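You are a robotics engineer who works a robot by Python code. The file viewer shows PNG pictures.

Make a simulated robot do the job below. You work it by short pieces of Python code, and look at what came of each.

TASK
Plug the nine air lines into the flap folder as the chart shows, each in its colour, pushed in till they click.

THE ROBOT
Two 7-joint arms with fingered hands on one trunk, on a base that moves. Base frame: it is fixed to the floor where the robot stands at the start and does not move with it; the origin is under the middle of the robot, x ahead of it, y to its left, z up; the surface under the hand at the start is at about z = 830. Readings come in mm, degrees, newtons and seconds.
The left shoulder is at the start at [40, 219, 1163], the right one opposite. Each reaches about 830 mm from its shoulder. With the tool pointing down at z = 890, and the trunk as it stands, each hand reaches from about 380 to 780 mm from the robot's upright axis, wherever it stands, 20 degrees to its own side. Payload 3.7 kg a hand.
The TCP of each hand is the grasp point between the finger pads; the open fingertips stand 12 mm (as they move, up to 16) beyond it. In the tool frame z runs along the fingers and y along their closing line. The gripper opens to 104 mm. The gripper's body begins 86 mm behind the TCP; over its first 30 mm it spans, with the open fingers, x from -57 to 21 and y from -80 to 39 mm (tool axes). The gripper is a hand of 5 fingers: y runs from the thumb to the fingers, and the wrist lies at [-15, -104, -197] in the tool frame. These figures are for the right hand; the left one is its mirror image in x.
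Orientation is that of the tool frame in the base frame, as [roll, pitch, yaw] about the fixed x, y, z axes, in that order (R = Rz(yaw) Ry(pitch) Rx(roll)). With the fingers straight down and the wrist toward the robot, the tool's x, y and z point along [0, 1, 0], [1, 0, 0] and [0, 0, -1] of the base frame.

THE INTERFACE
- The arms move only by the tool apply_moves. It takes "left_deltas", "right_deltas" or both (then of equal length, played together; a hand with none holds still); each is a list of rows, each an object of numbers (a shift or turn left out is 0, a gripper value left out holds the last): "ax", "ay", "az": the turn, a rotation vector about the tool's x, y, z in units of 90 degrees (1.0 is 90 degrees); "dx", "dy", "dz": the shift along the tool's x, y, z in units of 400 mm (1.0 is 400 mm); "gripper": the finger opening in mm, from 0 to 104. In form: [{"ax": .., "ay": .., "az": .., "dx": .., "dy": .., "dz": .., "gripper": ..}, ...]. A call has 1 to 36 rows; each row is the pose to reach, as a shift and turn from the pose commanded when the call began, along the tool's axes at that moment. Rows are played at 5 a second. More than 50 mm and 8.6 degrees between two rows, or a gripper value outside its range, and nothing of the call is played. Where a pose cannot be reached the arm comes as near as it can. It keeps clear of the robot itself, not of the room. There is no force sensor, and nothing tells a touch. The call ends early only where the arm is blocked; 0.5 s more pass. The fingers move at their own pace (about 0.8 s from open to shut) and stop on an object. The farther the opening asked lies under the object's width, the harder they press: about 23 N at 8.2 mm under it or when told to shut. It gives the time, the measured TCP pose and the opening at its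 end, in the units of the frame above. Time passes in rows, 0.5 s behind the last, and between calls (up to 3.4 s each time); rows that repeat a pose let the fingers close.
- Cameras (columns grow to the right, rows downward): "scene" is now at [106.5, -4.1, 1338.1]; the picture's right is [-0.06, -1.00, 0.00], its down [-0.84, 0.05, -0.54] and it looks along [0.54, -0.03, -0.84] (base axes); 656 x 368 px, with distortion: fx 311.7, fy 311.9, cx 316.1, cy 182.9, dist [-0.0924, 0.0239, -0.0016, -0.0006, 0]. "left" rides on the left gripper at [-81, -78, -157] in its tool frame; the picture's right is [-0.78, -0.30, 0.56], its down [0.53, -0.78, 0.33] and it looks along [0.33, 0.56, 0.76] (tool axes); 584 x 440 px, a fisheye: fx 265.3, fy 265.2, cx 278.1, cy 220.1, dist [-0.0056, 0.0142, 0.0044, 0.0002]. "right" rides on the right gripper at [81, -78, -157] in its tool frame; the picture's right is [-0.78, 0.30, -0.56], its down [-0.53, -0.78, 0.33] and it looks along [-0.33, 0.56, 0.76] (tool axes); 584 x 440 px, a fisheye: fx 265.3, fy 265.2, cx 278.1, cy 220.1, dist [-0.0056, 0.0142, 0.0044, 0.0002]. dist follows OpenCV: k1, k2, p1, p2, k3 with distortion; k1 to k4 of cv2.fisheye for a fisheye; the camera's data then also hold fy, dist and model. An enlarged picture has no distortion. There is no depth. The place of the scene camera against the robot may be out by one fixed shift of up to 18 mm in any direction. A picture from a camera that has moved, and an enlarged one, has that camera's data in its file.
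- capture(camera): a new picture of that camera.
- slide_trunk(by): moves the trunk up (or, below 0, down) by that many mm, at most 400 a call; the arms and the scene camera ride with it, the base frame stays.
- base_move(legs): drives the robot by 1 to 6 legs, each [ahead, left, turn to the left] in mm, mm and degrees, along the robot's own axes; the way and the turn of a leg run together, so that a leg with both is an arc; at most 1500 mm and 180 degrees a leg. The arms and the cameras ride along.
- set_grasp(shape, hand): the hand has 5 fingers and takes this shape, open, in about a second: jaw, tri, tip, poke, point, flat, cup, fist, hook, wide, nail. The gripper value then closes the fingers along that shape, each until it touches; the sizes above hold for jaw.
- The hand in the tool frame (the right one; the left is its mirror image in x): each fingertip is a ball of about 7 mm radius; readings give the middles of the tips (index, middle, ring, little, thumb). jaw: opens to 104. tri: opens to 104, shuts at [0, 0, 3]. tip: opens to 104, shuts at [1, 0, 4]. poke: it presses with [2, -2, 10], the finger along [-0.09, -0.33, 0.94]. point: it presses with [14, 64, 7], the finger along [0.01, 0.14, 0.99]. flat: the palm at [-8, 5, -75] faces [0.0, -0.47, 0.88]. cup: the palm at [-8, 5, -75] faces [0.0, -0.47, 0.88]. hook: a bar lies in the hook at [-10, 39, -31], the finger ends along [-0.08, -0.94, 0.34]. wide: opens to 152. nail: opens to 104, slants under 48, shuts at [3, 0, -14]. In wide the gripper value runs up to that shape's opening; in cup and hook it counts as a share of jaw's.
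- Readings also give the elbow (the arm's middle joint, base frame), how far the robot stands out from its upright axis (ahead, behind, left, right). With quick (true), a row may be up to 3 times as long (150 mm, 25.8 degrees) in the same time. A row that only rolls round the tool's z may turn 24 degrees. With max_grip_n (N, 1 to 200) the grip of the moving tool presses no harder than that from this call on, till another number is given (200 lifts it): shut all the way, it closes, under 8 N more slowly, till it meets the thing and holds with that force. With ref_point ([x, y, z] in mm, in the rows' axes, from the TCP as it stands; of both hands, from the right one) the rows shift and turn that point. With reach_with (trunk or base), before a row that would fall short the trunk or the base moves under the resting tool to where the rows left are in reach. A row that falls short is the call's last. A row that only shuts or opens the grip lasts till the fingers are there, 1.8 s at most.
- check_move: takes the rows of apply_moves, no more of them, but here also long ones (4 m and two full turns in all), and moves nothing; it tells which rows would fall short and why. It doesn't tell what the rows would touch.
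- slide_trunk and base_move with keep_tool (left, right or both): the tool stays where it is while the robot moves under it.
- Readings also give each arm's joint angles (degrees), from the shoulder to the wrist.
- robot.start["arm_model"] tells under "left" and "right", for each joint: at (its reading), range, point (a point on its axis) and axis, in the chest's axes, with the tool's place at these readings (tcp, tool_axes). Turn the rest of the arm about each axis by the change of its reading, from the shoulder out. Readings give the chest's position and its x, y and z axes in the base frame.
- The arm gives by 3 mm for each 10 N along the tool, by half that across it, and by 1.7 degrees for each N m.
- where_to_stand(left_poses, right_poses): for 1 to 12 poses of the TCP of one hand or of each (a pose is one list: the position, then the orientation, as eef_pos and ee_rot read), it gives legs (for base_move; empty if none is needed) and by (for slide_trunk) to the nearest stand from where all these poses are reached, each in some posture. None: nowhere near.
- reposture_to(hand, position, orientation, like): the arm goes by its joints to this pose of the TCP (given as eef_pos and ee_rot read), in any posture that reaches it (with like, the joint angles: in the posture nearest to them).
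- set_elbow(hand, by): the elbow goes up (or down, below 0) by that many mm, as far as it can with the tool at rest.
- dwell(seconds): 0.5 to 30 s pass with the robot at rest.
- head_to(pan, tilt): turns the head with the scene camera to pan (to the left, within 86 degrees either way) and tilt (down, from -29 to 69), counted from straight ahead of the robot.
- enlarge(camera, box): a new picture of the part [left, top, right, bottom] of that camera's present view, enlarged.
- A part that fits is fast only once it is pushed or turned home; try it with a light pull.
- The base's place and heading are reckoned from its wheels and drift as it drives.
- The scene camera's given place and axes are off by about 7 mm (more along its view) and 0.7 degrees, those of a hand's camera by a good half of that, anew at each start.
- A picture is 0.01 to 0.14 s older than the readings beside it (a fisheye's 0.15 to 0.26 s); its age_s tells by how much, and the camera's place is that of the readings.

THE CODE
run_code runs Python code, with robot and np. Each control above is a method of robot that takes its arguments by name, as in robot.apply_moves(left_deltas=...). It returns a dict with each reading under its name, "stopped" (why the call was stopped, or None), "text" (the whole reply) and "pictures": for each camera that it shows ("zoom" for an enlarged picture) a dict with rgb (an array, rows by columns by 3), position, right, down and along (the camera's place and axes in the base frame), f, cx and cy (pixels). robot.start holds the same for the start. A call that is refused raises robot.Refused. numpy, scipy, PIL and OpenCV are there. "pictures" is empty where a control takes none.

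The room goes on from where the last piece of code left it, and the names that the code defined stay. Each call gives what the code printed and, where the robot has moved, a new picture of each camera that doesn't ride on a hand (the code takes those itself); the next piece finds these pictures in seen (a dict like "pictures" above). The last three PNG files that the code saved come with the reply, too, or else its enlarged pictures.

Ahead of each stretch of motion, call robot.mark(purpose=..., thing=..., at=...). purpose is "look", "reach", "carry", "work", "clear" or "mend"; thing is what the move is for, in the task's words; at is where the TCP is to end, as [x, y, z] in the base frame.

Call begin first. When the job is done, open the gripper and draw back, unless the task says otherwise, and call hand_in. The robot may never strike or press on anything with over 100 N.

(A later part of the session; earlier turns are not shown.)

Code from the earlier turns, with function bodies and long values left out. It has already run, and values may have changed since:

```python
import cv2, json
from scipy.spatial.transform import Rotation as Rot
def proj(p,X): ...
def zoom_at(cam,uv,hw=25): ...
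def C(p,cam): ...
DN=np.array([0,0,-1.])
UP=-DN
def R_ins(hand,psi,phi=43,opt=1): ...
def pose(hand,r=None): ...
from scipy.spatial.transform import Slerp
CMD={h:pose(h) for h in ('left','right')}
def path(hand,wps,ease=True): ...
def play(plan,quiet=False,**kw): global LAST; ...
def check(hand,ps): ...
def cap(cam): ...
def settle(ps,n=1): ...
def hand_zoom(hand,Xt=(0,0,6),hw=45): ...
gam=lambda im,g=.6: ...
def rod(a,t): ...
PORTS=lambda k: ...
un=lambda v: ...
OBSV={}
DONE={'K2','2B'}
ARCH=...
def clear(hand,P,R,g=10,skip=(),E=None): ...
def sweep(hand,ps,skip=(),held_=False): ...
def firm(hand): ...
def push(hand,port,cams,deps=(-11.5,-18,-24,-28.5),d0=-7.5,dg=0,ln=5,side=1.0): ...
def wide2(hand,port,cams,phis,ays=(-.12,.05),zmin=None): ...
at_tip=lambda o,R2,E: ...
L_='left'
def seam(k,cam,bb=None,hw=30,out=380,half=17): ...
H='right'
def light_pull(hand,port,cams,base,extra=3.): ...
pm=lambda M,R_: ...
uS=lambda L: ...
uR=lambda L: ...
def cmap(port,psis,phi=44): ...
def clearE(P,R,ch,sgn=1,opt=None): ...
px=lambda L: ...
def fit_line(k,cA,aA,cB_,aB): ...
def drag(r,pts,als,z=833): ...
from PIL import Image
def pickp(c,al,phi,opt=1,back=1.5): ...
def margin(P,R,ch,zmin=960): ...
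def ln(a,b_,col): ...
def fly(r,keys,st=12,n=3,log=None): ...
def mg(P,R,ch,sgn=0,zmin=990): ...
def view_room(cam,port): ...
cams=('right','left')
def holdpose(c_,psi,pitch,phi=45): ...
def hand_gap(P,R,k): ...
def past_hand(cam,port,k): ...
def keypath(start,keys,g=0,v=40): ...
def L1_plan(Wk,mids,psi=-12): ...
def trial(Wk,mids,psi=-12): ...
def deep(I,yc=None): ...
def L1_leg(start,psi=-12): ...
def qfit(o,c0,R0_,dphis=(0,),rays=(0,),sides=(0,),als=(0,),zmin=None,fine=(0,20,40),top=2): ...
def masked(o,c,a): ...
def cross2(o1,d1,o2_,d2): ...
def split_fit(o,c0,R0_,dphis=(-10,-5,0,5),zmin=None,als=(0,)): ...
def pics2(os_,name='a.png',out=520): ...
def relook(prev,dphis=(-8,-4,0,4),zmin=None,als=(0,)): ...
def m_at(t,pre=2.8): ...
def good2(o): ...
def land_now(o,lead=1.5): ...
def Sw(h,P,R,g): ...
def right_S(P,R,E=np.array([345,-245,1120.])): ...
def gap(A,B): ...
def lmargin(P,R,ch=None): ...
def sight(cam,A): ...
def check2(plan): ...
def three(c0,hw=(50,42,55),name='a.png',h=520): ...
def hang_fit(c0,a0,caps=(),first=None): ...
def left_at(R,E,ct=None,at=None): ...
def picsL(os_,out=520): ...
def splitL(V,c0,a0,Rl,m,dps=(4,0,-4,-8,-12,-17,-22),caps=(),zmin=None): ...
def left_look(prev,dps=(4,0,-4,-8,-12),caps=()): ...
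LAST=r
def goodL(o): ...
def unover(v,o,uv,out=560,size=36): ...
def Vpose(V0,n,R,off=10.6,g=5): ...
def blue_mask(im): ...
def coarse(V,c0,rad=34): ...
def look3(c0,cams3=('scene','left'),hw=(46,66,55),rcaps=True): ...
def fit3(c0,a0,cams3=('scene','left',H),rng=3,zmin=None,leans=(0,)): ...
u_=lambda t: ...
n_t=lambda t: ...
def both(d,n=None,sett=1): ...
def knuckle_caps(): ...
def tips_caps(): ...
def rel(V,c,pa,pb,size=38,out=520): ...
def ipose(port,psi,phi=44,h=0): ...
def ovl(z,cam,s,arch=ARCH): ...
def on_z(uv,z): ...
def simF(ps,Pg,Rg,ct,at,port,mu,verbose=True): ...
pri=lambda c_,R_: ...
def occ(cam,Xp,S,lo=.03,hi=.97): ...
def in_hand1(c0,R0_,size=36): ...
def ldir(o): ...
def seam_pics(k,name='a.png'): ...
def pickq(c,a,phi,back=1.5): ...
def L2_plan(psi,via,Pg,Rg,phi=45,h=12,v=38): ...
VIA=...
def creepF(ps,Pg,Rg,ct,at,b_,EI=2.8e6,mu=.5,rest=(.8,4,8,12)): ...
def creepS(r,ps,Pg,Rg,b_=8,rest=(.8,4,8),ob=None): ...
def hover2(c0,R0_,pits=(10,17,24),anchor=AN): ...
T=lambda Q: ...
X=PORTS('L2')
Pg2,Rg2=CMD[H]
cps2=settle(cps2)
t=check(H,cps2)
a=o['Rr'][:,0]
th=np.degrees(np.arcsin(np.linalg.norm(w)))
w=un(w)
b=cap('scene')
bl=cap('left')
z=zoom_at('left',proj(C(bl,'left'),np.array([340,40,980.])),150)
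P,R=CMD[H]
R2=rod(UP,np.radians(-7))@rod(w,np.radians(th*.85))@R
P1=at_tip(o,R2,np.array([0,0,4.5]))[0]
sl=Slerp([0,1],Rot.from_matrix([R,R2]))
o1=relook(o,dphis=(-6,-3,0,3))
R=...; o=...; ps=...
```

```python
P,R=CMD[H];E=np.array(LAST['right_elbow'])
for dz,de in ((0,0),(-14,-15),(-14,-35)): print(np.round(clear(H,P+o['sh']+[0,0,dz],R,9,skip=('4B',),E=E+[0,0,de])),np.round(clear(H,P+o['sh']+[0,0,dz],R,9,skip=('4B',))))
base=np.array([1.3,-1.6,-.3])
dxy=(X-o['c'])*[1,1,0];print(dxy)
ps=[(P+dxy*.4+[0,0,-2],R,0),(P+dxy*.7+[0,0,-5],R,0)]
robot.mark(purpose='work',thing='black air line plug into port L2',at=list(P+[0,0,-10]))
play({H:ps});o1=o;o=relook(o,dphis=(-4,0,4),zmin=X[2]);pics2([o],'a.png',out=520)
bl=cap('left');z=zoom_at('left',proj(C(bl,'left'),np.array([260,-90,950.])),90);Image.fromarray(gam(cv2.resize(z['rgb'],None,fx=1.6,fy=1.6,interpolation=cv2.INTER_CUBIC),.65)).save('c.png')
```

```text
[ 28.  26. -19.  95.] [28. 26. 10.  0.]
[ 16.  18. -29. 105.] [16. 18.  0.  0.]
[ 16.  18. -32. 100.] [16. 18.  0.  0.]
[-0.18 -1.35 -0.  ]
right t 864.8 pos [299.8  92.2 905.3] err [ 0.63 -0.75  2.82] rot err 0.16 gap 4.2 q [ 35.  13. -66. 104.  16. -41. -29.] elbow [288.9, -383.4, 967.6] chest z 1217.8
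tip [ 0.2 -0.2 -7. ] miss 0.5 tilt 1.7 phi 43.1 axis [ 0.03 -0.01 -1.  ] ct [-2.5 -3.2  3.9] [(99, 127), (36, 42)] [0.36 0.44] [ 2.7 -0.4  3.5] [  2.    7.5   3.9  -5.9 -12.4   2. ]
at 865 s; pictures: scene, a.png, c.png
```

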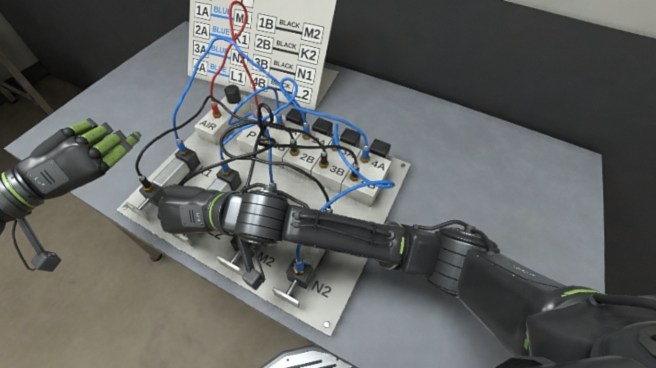

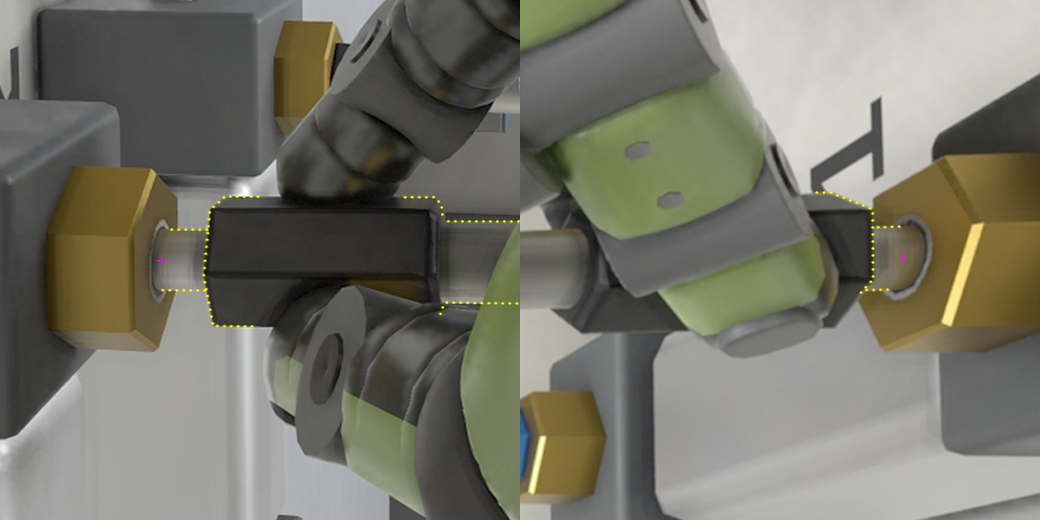

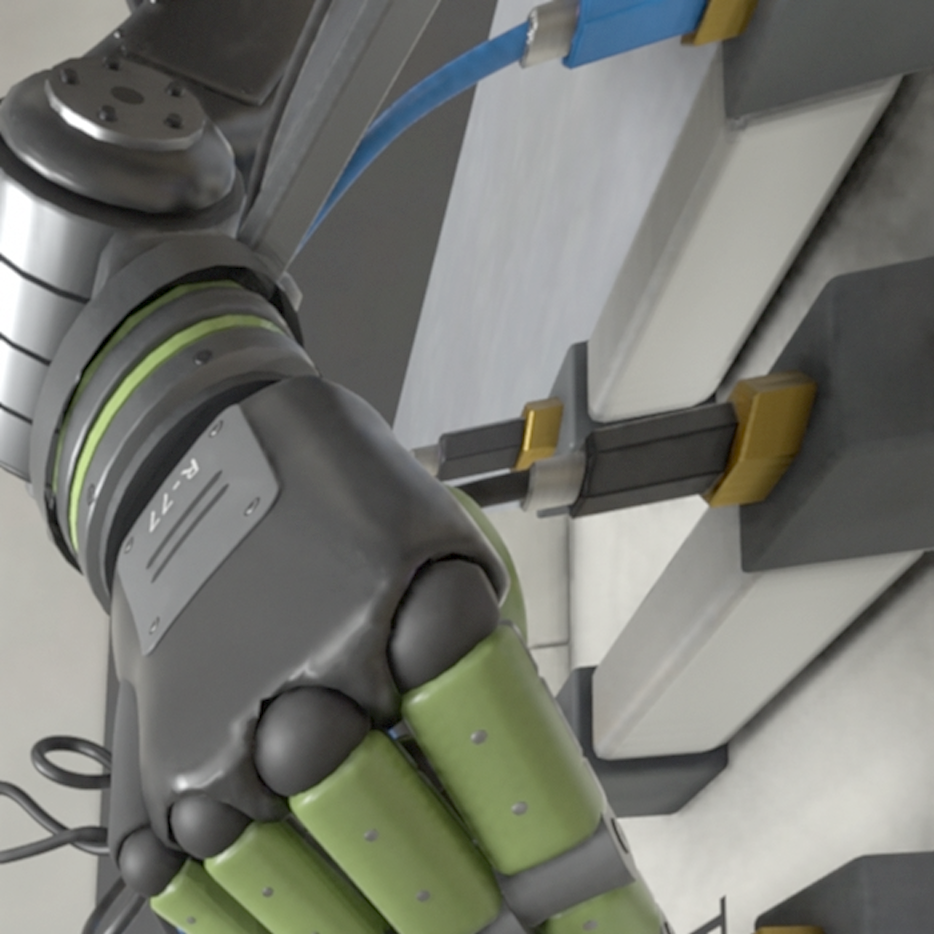

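```python
o=push(H,'L2',cams,deps=(-14,-18.5,-23,-26.5),d0=-10,dg=0,ln=2,side=.5)
def seam_pics(k,name='a.png',hl=34):
    Xk=PORTS(k);P,R=pose(H);z=hand_zoom(H,R.T@(Xk+[0,0,8]-P),34);bl=cap('left');z2=zoom_at('left',proj(C(bl,'left'),Xk+[0,0,10]),hl)
    Image.fromarray(np.hstack([gam(cv2.resize(z['rgb'],(700,700),interpolation=cv2.INTER_CUBIC),.6),gam(cv2.resize(z2['rgb'],(700,700),interpolation=cv2.INTER_CUBIC),.6)])).save(name)
seam_pics('L2')
```

```text
right t 866.2 pos [299.4  90.  895.1] err [-0.07 -2.5   9.02] rot err 0.71 gap 4.0 q [ 33.  14. -66. 102.  15. -36. -29.] elbow [285.4, -390.6, 964.5] chest z 1219.1
depth -13.6 axis [ 0.02 -0.02 -1.  ] [(64, 107), (64, 83)] q [0.26 0.32] tips [  0.8   8.    4.3  -7.9 -11.5   1.8] along [2.4, -0.1] phi 43
at 866 s; pictures: scene, a.png
```

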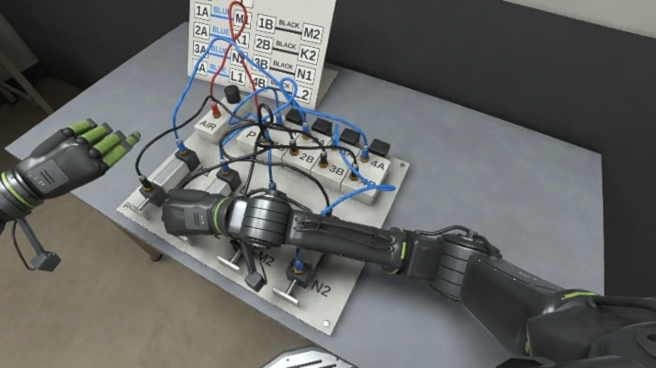

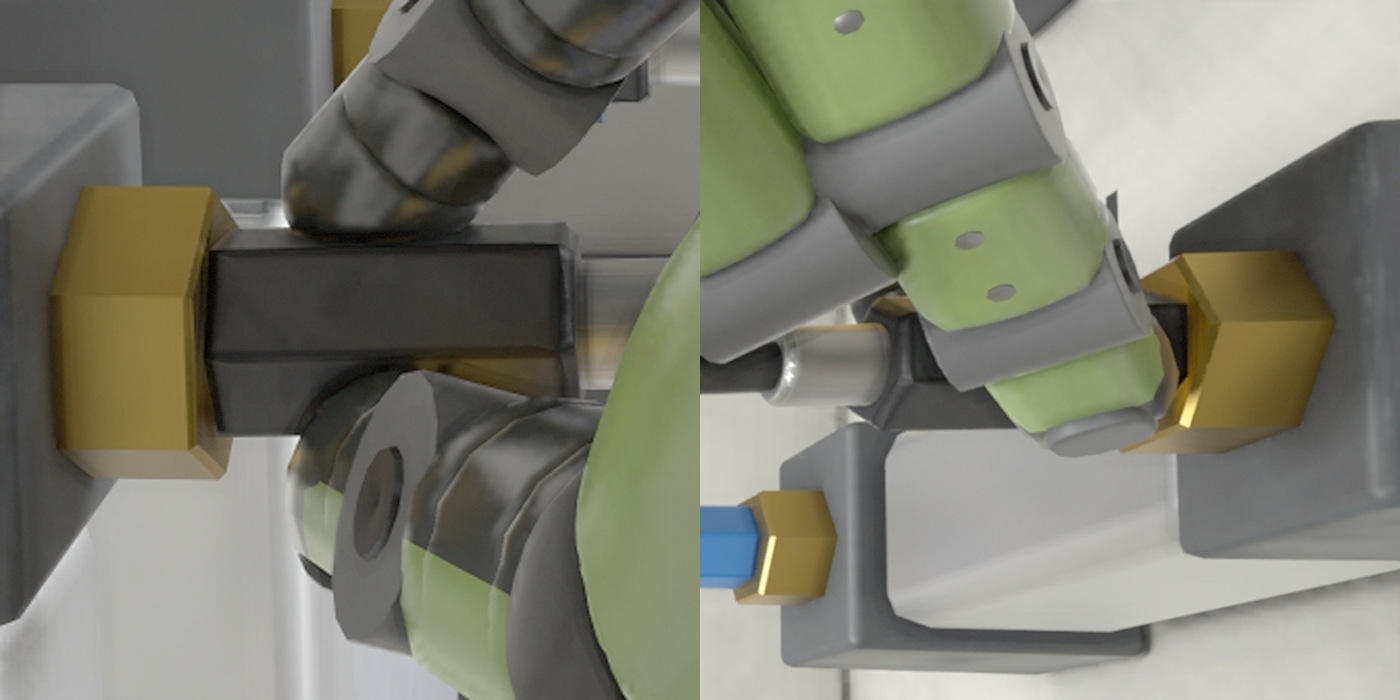

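```python
o=light_pull(H,'L2',cams,base,3);seam_pics('L2')
b=cap('scene');zS=zoom_at('scene',proj(C(b,'scene'),np.array([350,10,980.])),90);Image.fromarray(gam(cv2.resize(zS['rgb'],None,fx=2.4,fy=2.4,interpolation=cv2.INTER_CUBIC),.65)).save('b.png')
bl=cap('left');zL=zoom_at('left',proj(C(bl,'left'),np.array([330,60,980.])),110);br=cap('right')
Image.fromarray(np.hstack([gam(cv2.resize(zL['rgb'],(880,880),interpolation=cv2.INTER_CUBIC),.65),gam(cv2.resize(br['rgb'],None,fx=2,fy=2,interpolation=cv2.INTER_CUBIC),.65)[:,:1100]])).save('c.png')
```

```text
pull: give [ 0.   0.3 -2.3] depth -13.6 axis [-0.02 -0.01 -1.  ] [(66, 107), (79, 102)] q [0.33 0.35] tips [  0.8   8.    4.3  -6.  -12.9   1.9] along [0.5, -0.9] phi 41
at 867 s; pictures: scene, a.png, b.png, c.png
```

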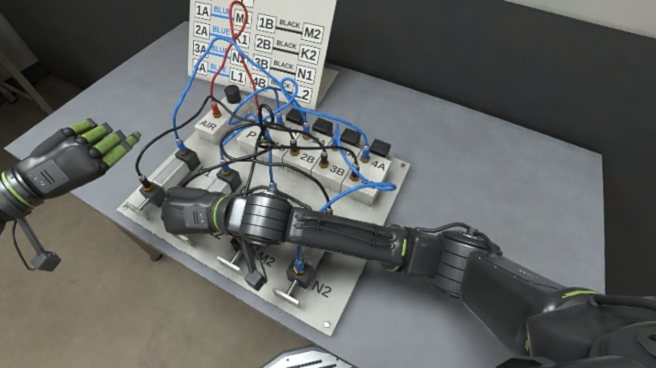

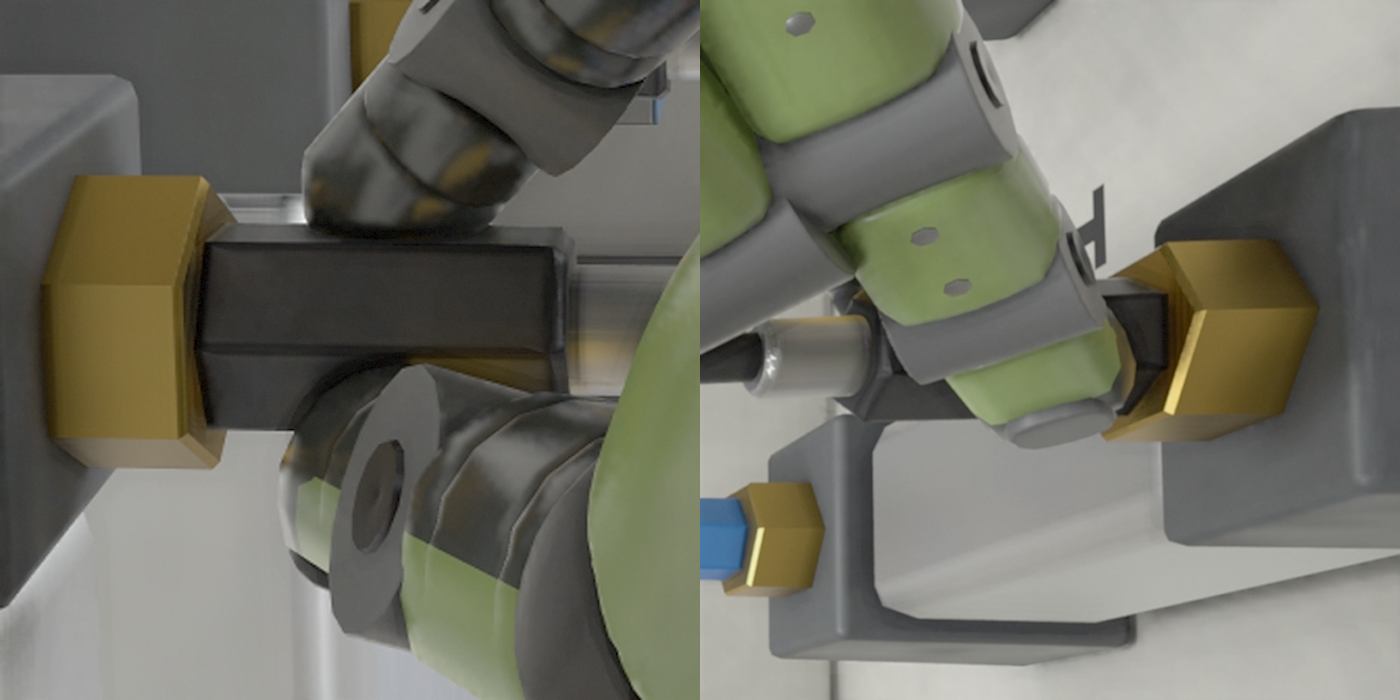

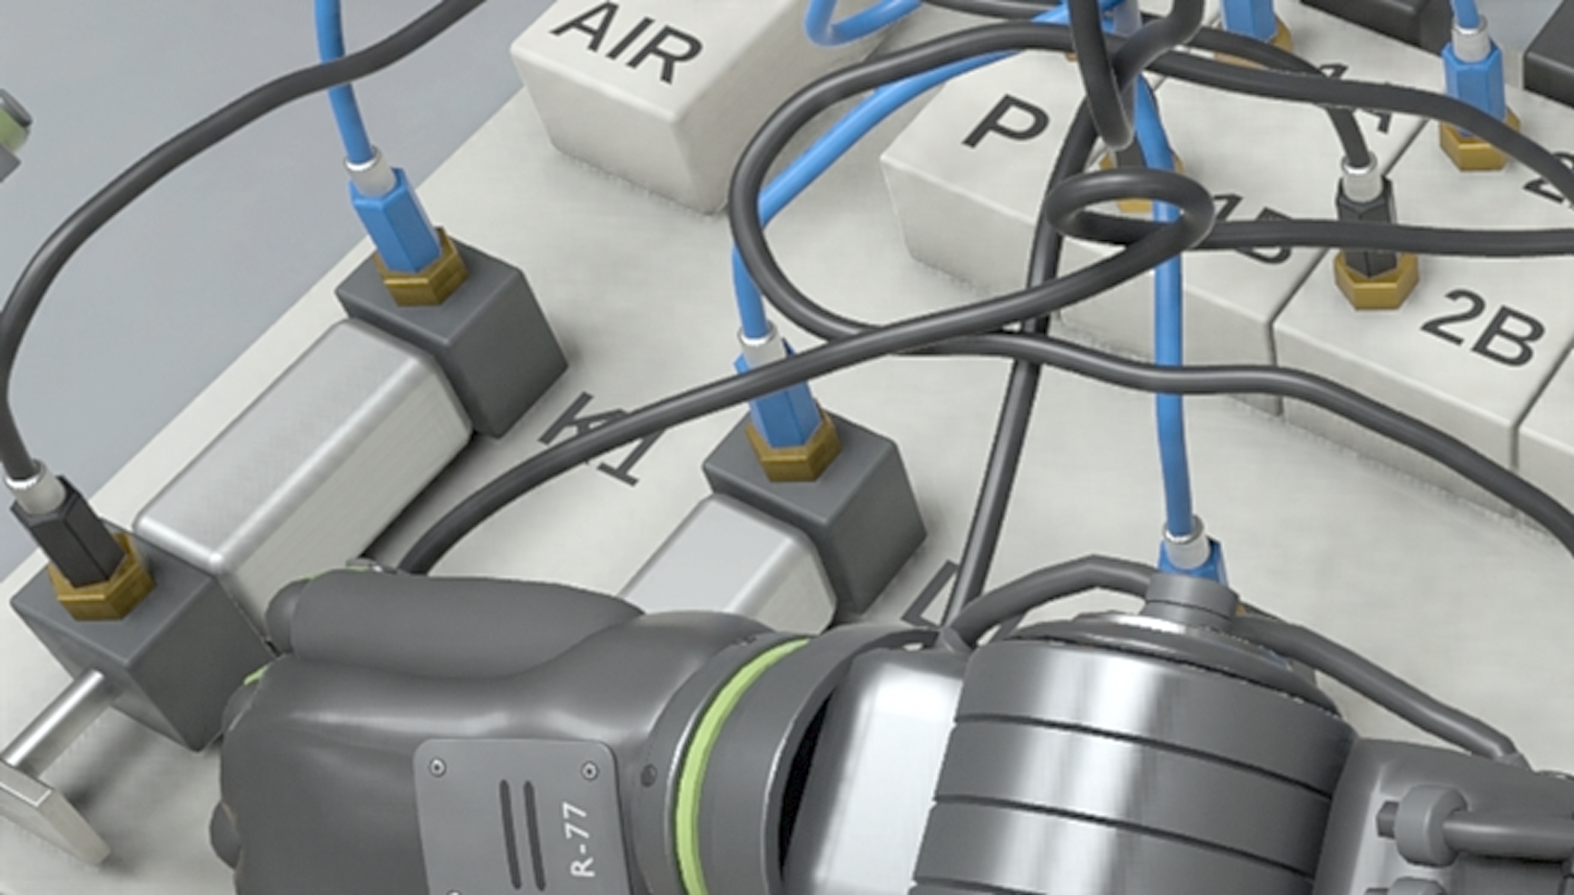

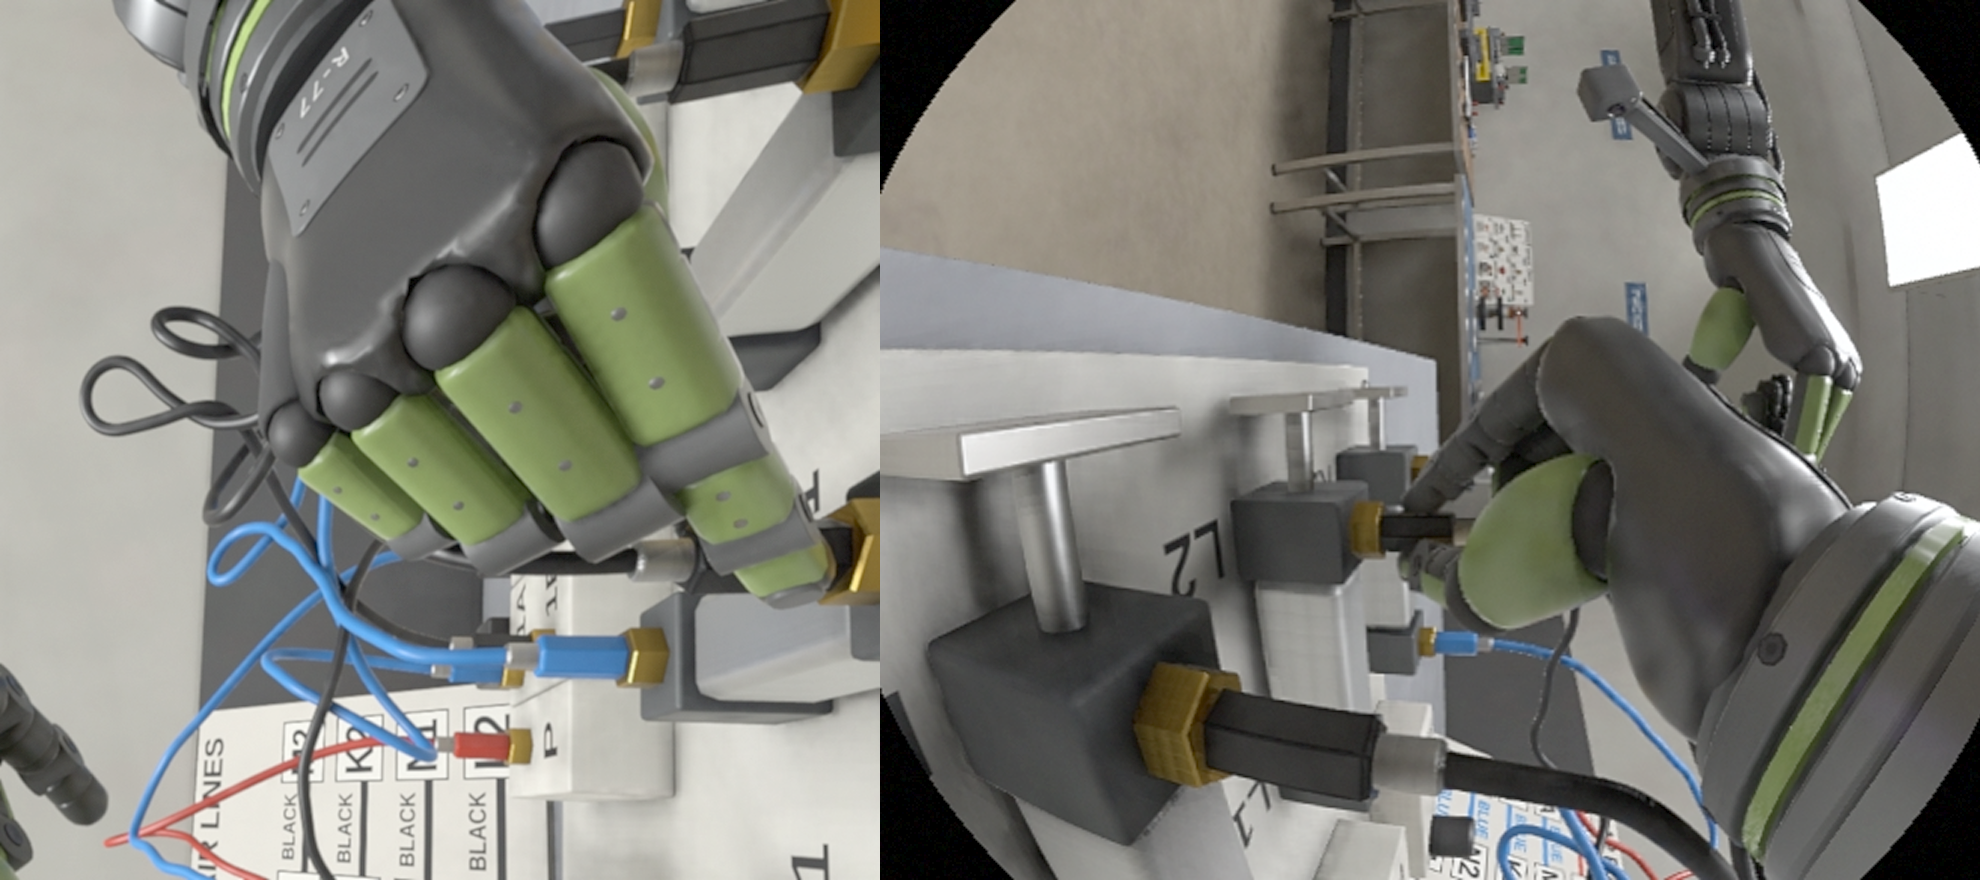

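```python
DONE.add('L2');ARCH['4B']=np.array([(308,92,921),(316,82,962),(355,45,990),(405,-5,1010),(430,-40,1045),(440,-100,1005),(465,-170,975),(471,-195,921.)])
P,R=CMD[H];fh=un(R[:,2]*[1,1,0]);P1=P+[0,0,-2.5]
Rend=R_ins(H,25,45);Pend=np.array([330,-440,1010.]);m,qe,Ee=mg(Pend,Rend,None,sgn=-1,zmin=950);print(m,qe.round(),Ee.round())
Rm=R_ins(H,33,45);sl=Slerp([0,1],Rot.from_matrix([R,Rm]))
keys=[(P1-fh*16+[0,0,9],R),(P1-fh*42+[0,0,38],sl(.3).as_matrix()),(np.array([240,30,1010.]),sl(.8).as_matrix()),(np.array([225,-90,1075.]),Rm),(np.array([255,-280,1075.]),R_ins(H,30,45)),(Pend,Rend)]
ps=[(P1,R,24.),(P1,R,24.)]+keypath((P1,R),keys[:1],g=24.,v=12)+keypath(keys[0],keys[1:],g=24.,v=36)
ps=ps[:6]+[(p_,r_,min(50.,24.+4*(i+1))) for i,(p_,r_,_) in enumerate(ps[6:])]
print(len(ps),check(H,ps));sweep(H,ps)
qs=[mg(p,r,None,sgn=-1,zmin=980) for p,r,_ in ps[::2]];print([int(x[0]) for x in qs]);print([int(x[2][2]) if x[2] is not None else 0 for x in qs])
Pl,Rl=CMD[L_];pl_=path(L_,[(Pl+[-70,55,45],Rl,50.,18)]);pl2=pl_+[pl_[-1]]*(len(ps)-len(pl_));print(check2({L_:pl_}));sweep(L_,pl_)
print([int(gap(Sw(L_,a_[0],a_[1],40),Sw(H,b_[0],b_[1],24))) for a_,b_ in zip(pl2,ps)][:12])
```

```text
2.8040840561484117 [ -14.  143.  -70.  141. -118.  -57.  120.] [ 252. -568. 1453.]
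23 right hand would fall short: row 11, 12, 13, 14, 15, 16, 17, 18, 19, 20, 21, 22, 23 (row 11: joint 4 at its end (1 is at the shoulder); short by 23.0 mm and 0.0 degrees; another posture of the arm reaches the last pose; with reach_with the robot looks for a place from which the rows are in reach)
right 
hard  21 21 28 35 55 77 99 99 99 99 99 99 99 99 99 99 99 99 99 99 99 99 99
plugs 15 15 14 15 26 49 71 96 99 99 99 99 99 99 99 99 99 99 99 99 99 99 99
arch  0 0 0 1 23 36 55 73 92 99 98 95 94 93 95 99 99 99 99 99 99 99 99
tips  23 23 21 21 36 53 59 68 80 97 96 86 84 82 82 87 93 99 99 99 99 99 99
[40, 39, 29, 19, 9, 0, 0, 0, 0, 0, 0, 2]
[1050, 1053, 1077, 1128, 1172, 0, 0, 0, 0, 0, 0, 1452]
every row is in reach
left 
hard  99 99 99 99 99 99
plugs 99 99 99 99 99 99
arch  81 96 99 99 99 99
tips  69 82 96 99 99 99
[80, 91, 103, 116, 118, 118, 110, 115, 136, 166, 200, 236]
at 867 s; pictures: scene
```

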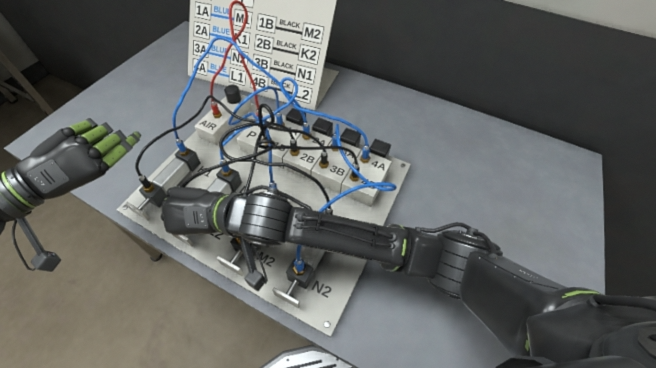

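```python
Rm=R_ins(H,38,52);sl=Slerp([0,1],Rot.from_matrix([R,Rm]))
keys=[(P1-fh*16+[0,0,9],R),(P1-fh*42+[0,0,40],sl(.35).as_matrix()),(np.array([250,35,1010.]),Rm),(np.array([245,-100,1075.]),R_ins(H,45,72)),(np.array([290,-290,1085.]),R_ins(H,42,85)),(np.array([400,-440,1020.]),R_ins(H,35,85))]
ps=[(P1,R,24.),(P1,R,24.)]+keypath((P1,R),keys[:1],g=24.,v=12)+keypath(keys[0],keys[1:],g=24.,v=36)
ps=ps[:6]+[(p_,r_,min(50.,24.+4*(i+1))) for i,(p_,r_,_) in enumerate(ps[6:])]
print(len(ps),check(H,ps));sweep(H,ps)
qs=[mg(p,r,None,sgn=-1,zmin=980) for p,r,_ in ps[::2]];print([int(x[0]) for x in qs]);print([int(x[2][2]) if x[2] is not None else 0 for x in qs])
pl2=pl_+[pl_[-1]]*(len(ps)-len(pl_));print([int(gap(Sw(L_,a_[0],a_[1],40),Sw(H,b_[0],b_[1],24))) for a_,b_ in zip(pl2,ps)][:12])
```

```text
24 every row is in reach
right 
hard  21 21 28 35 56 80 99 99 99 99 99 99 99 99 99 99 99 99 99 99 99 99 99 99
plugs 15 15 14 15 27 51 75 99 99 99 99 99 99 99 99 99 99 99 99 99 99 99 99 99
arch  0 0 0 1 22 35 55 70 85 95 91 82 70 62 60 63 70 80 72 70 75 87 99 99
tips  23 23 21 21 35 49 60 66 73 85 92 76 66 58 56 59 64 74 80 83 91 99 99 99
[40, 39, 30, 23, 18, 14, 10, 7, 7, 10, 16, 26]
[1050, 1053, 1081, 1140, 1186, 1204, 1201, 1189, 1171, 1150, 1134, 1295]
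[80, 91, 103, 116, 116, 114, 102, 104, 121, 147, 179, 213]
at 867 s; pictures: scene
```

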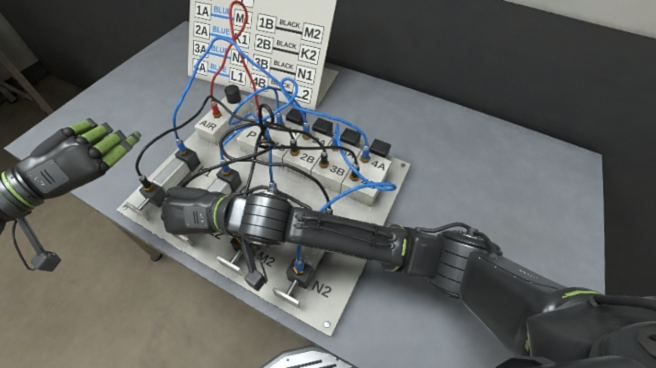

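```python
robot.mark(purpose='clear',thing='black air line plug in port L2',at=list(ps[-1][0]))
play({H:ps[:7],L_:pl2[:7]})
b=cap('scene');zS=zoom_at('scene',proj(C(b,'scene'),np.array([300,20,960.])),110);Image.fromarray(gam(cv2.resize(zS['rgb'],None,fx=2,fy=2,interpolation=cv2.INTER_CUBIC),.65)).save('b.png')
bl=cap('left');zL=zoom_at('left',proj(C(bl,'left'),np.array([290,40,970.])),110);br=cap('right')
Image.fromarray(np.hstack([gam(cv2.resize(zL['rgb'],(880,880),interpolation=cv2.INTER_CUBIC),.65),gam(cv2.resize(br['rgb'],None,fx=2,fy=2,interpolation=cv2.INTER_CUBIC),.65)[:,:1100]])).save('c.png')
```

```text
right t 869.5 pos [253.6  42.  990.8] err [-0.11 -2.1   0.12] rot err 0.40 gap 26.7 q [ 47.  12. -65. 122.  31. -72. -26.] elbow [332.4, -357.6, 1010.3] chest z 1218.5
left t 869.5 pos [ 254.5  221.8 1080.4] err [-0.36 -1.15  1.53] rot err 0.27 gap 48.8 q [ -7.  73.   1. 108. -17.  41.  34.] elbow [-226.6, 247.8, 1124.4] chest z 1218.5
at 870 s; pictures: scene, b.png, c.png
```

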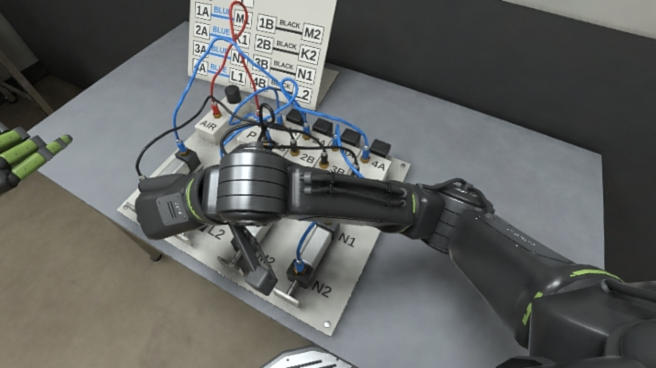

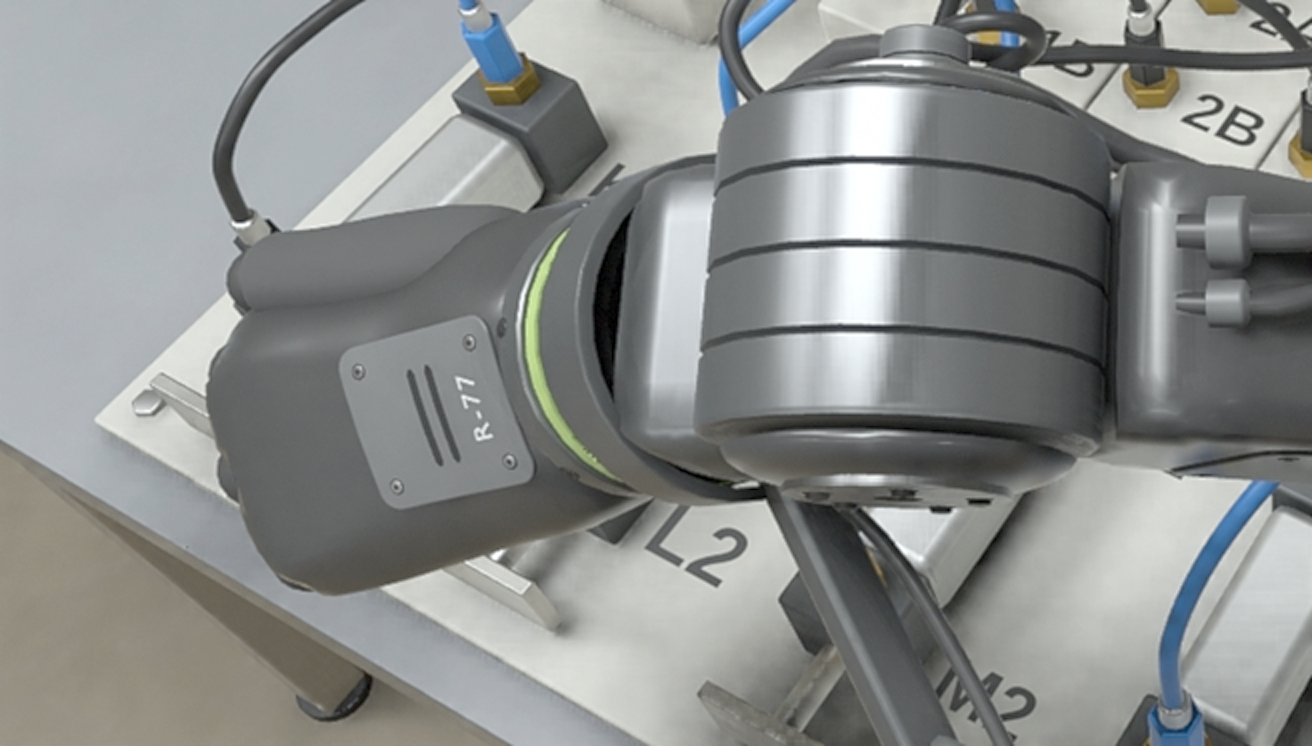

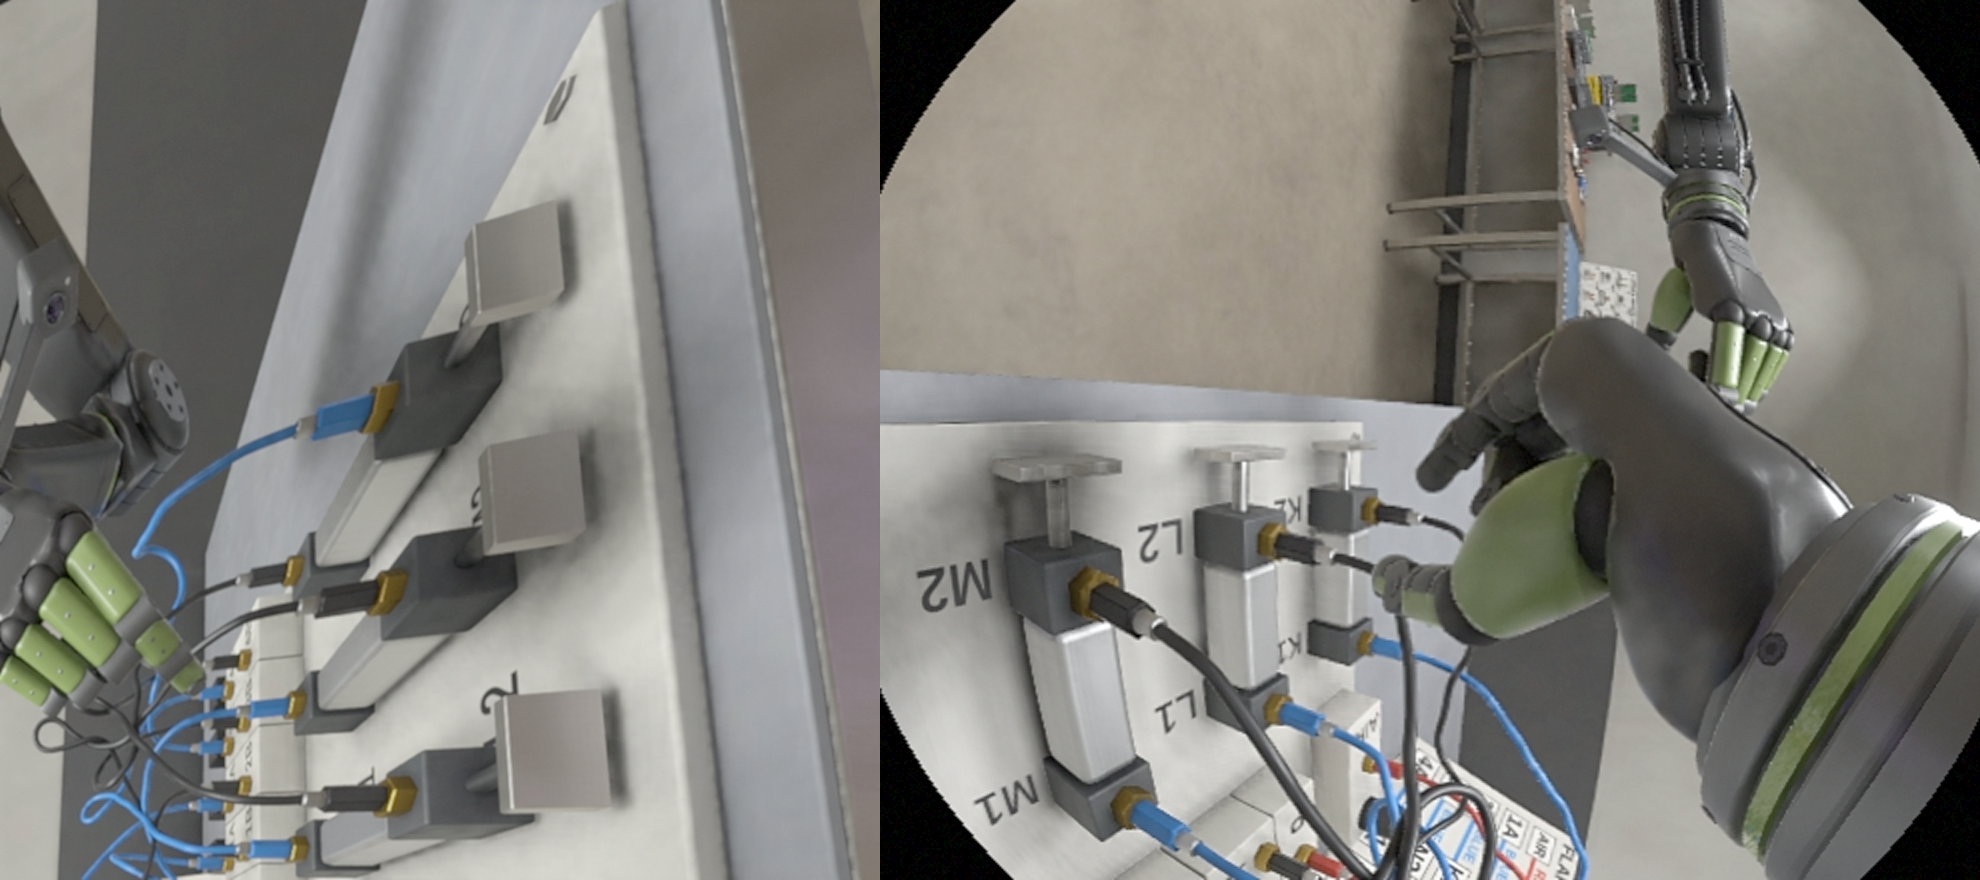

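```python
play({H:ps[7:]})
b=cap('scene');OBSV['scene']=b;bl=cap('left');OBSV['left']=bl
KS=['AIR','P','1A','1B','2A','2B','3A','3B','4A','4B','K1','K2','L1','L2','M1','M2','N1','N2']
ims=[seam(k,'scene',b,out=300)[1] for k in KS]
Image.fromarray(np.vstack([np.hstack(ims[i:i+6]) for i in(0,6,12)])).save('a.png')
ims=[]
for k in KS:
    try: ims.append(seam(k,'left',bl,out=300)[1])
    except Exception as e: ims.append(np.zeros((300,300,3),np.uint8));print(k,'not in view')
Image.fromarray(np.vstack([np.hstack(ims[i:i+6]) for i in(0,6,12)])).save('b.png')
zS=zoom_at('scene',proj(C(b,'scene'),np.array([450,10,930.])),175);Image.fromarray(gam(cv2.resize(zS['rgb'],None,fx=2.9,fy=2.9,interpolation=cv2.INTER_CUBIC),.8)).save('c.png')
```

```text
right t 873.6 pos [ 402.  -442.1 1020.2] err [ 2.  -2.1  0.2] rot err 0.14 gap 48.7 q [ -12.   69.   29.  112.  114. -101.  -77.] elbow [234.9, -684.4, 1113.9] chest z 1218.1
AIR scene -14.21 [-0.    0.01 -1.  ] [(86, 122)] 0.43
P scene -12.88 [ 0.01 -0.01 -1.  ] [(46, 122)] 0.07
1A scene -12.94 [ 0.02 -0.02 -1.  ] [(62, 122)] 0.13
1B scene -14.49 [ 0.01 -0.02 -1.  ] [(34, 124)] 0.19
2A scene -13.52 [ 0.03 -0.04 -1.  ] [(77, 124)] 0.38
2B scene -12.98 [ 0.04 -0.03 -1.  ] [(76, 122)] 0.45
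3A scene -14.41 [ 0.01 -0.01 -1.  ] [(36, 125)] 0.27
3B scene -13.62 [ 0.03  0.01 -1.  ] [(89, 125)] 0.49
4A scene -13.71 [ 0.01 -0.05 -1.  ] [(78, 123)] 0.45
4B scene -13.28 [ 0.03 -0.03 -1.  ] [(76, 123)] 0.37
K1 scene -13.74 [ 0.01  0.01 -1.  ] [(98, 128)] 0.46
K2 scene -13.80 [-0.    0.03 -1.  ] [(96, 134)] 0.43
L1 scene -13.83 [-0.02  0.02 -1.  ] [(86, 127)] 0.46
L2 scene -13.83 [-0.02  0.02 -1.  ] [(98, 132)] 0.43
M1 scene -13.69 [-0.01 -0.02 -1.  ] [(102, 129)] 0.44
M2 scene -13.84 [-0.04  0.   -1.  ] [(110, 129)] 0.48
N1 scene -13.76 [-0.01 -0.02 -1.  ] [(83, 126)] 0.43
N2 scene -14.29 [-0.03  0.   -1.  ] [(98, 121)] 0.41
AIR left -13.26 [ 0.    0.02 -1.  ] [(57, 138)] 0.35
P left -13.33 [-0.   -0.01 -1.  ] [(78, 132)] 0.5
1A left -13.32 [-0.  0. -1.] [(83, 126)] 0.28
1B left -11.92 [ 0.03  0.02 -1.  ] [(74, 135)] 0.29
2A left -12.26 [-0.01 -0.01 -1.  ] [(74, 120)] 0.21
2B left -13.21 [-0.01 -0.02 -1.  ] [(58, 130)] 0.49
3A left -13.63 [ 0.01  0.01 -1.  ] [(79, 112)] 0.39
3B left -15.06 [ 0.01  0.03 -1.  ] [(51, 121)] 0.34
4A left -13.51 [-0.02 -0.02 -1.  ] [(78, 108)] 0.39
4B left -13.77 [-0.02  0.   -1.  ] [(81, 118)] 0.63
K1 left -13.82 [ 0.01  0.01 -1.  ] [(89, 171)] 0.26
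K2 left -13.85 [-0.    0.02 -1.  ] [(153, 216)] 0.49
L1 left -13.36 [-0.01  0.01 -1.  ] [(120, 169)] 0.46
L2 left -13.66 [ 0.  0. -1.] [(141, 207)] 0.49
M1 left -13.27 [-0.01 -0.03 -1.  ] [(105, 149)] 0.48
M2 left -13.61 [-0.03 -0.01 -1.  ] [(123, 180)] 0.57
N1 left -12.97 [-0.02 -0.02 -1.  ] [(89, 132)] 0.62
N2 left -13.25 [-0.02 -0.01 -1.  ] [(108, 162)] 0.4
at 874 s; pictures: scene, a.png, b.png, c.png
```

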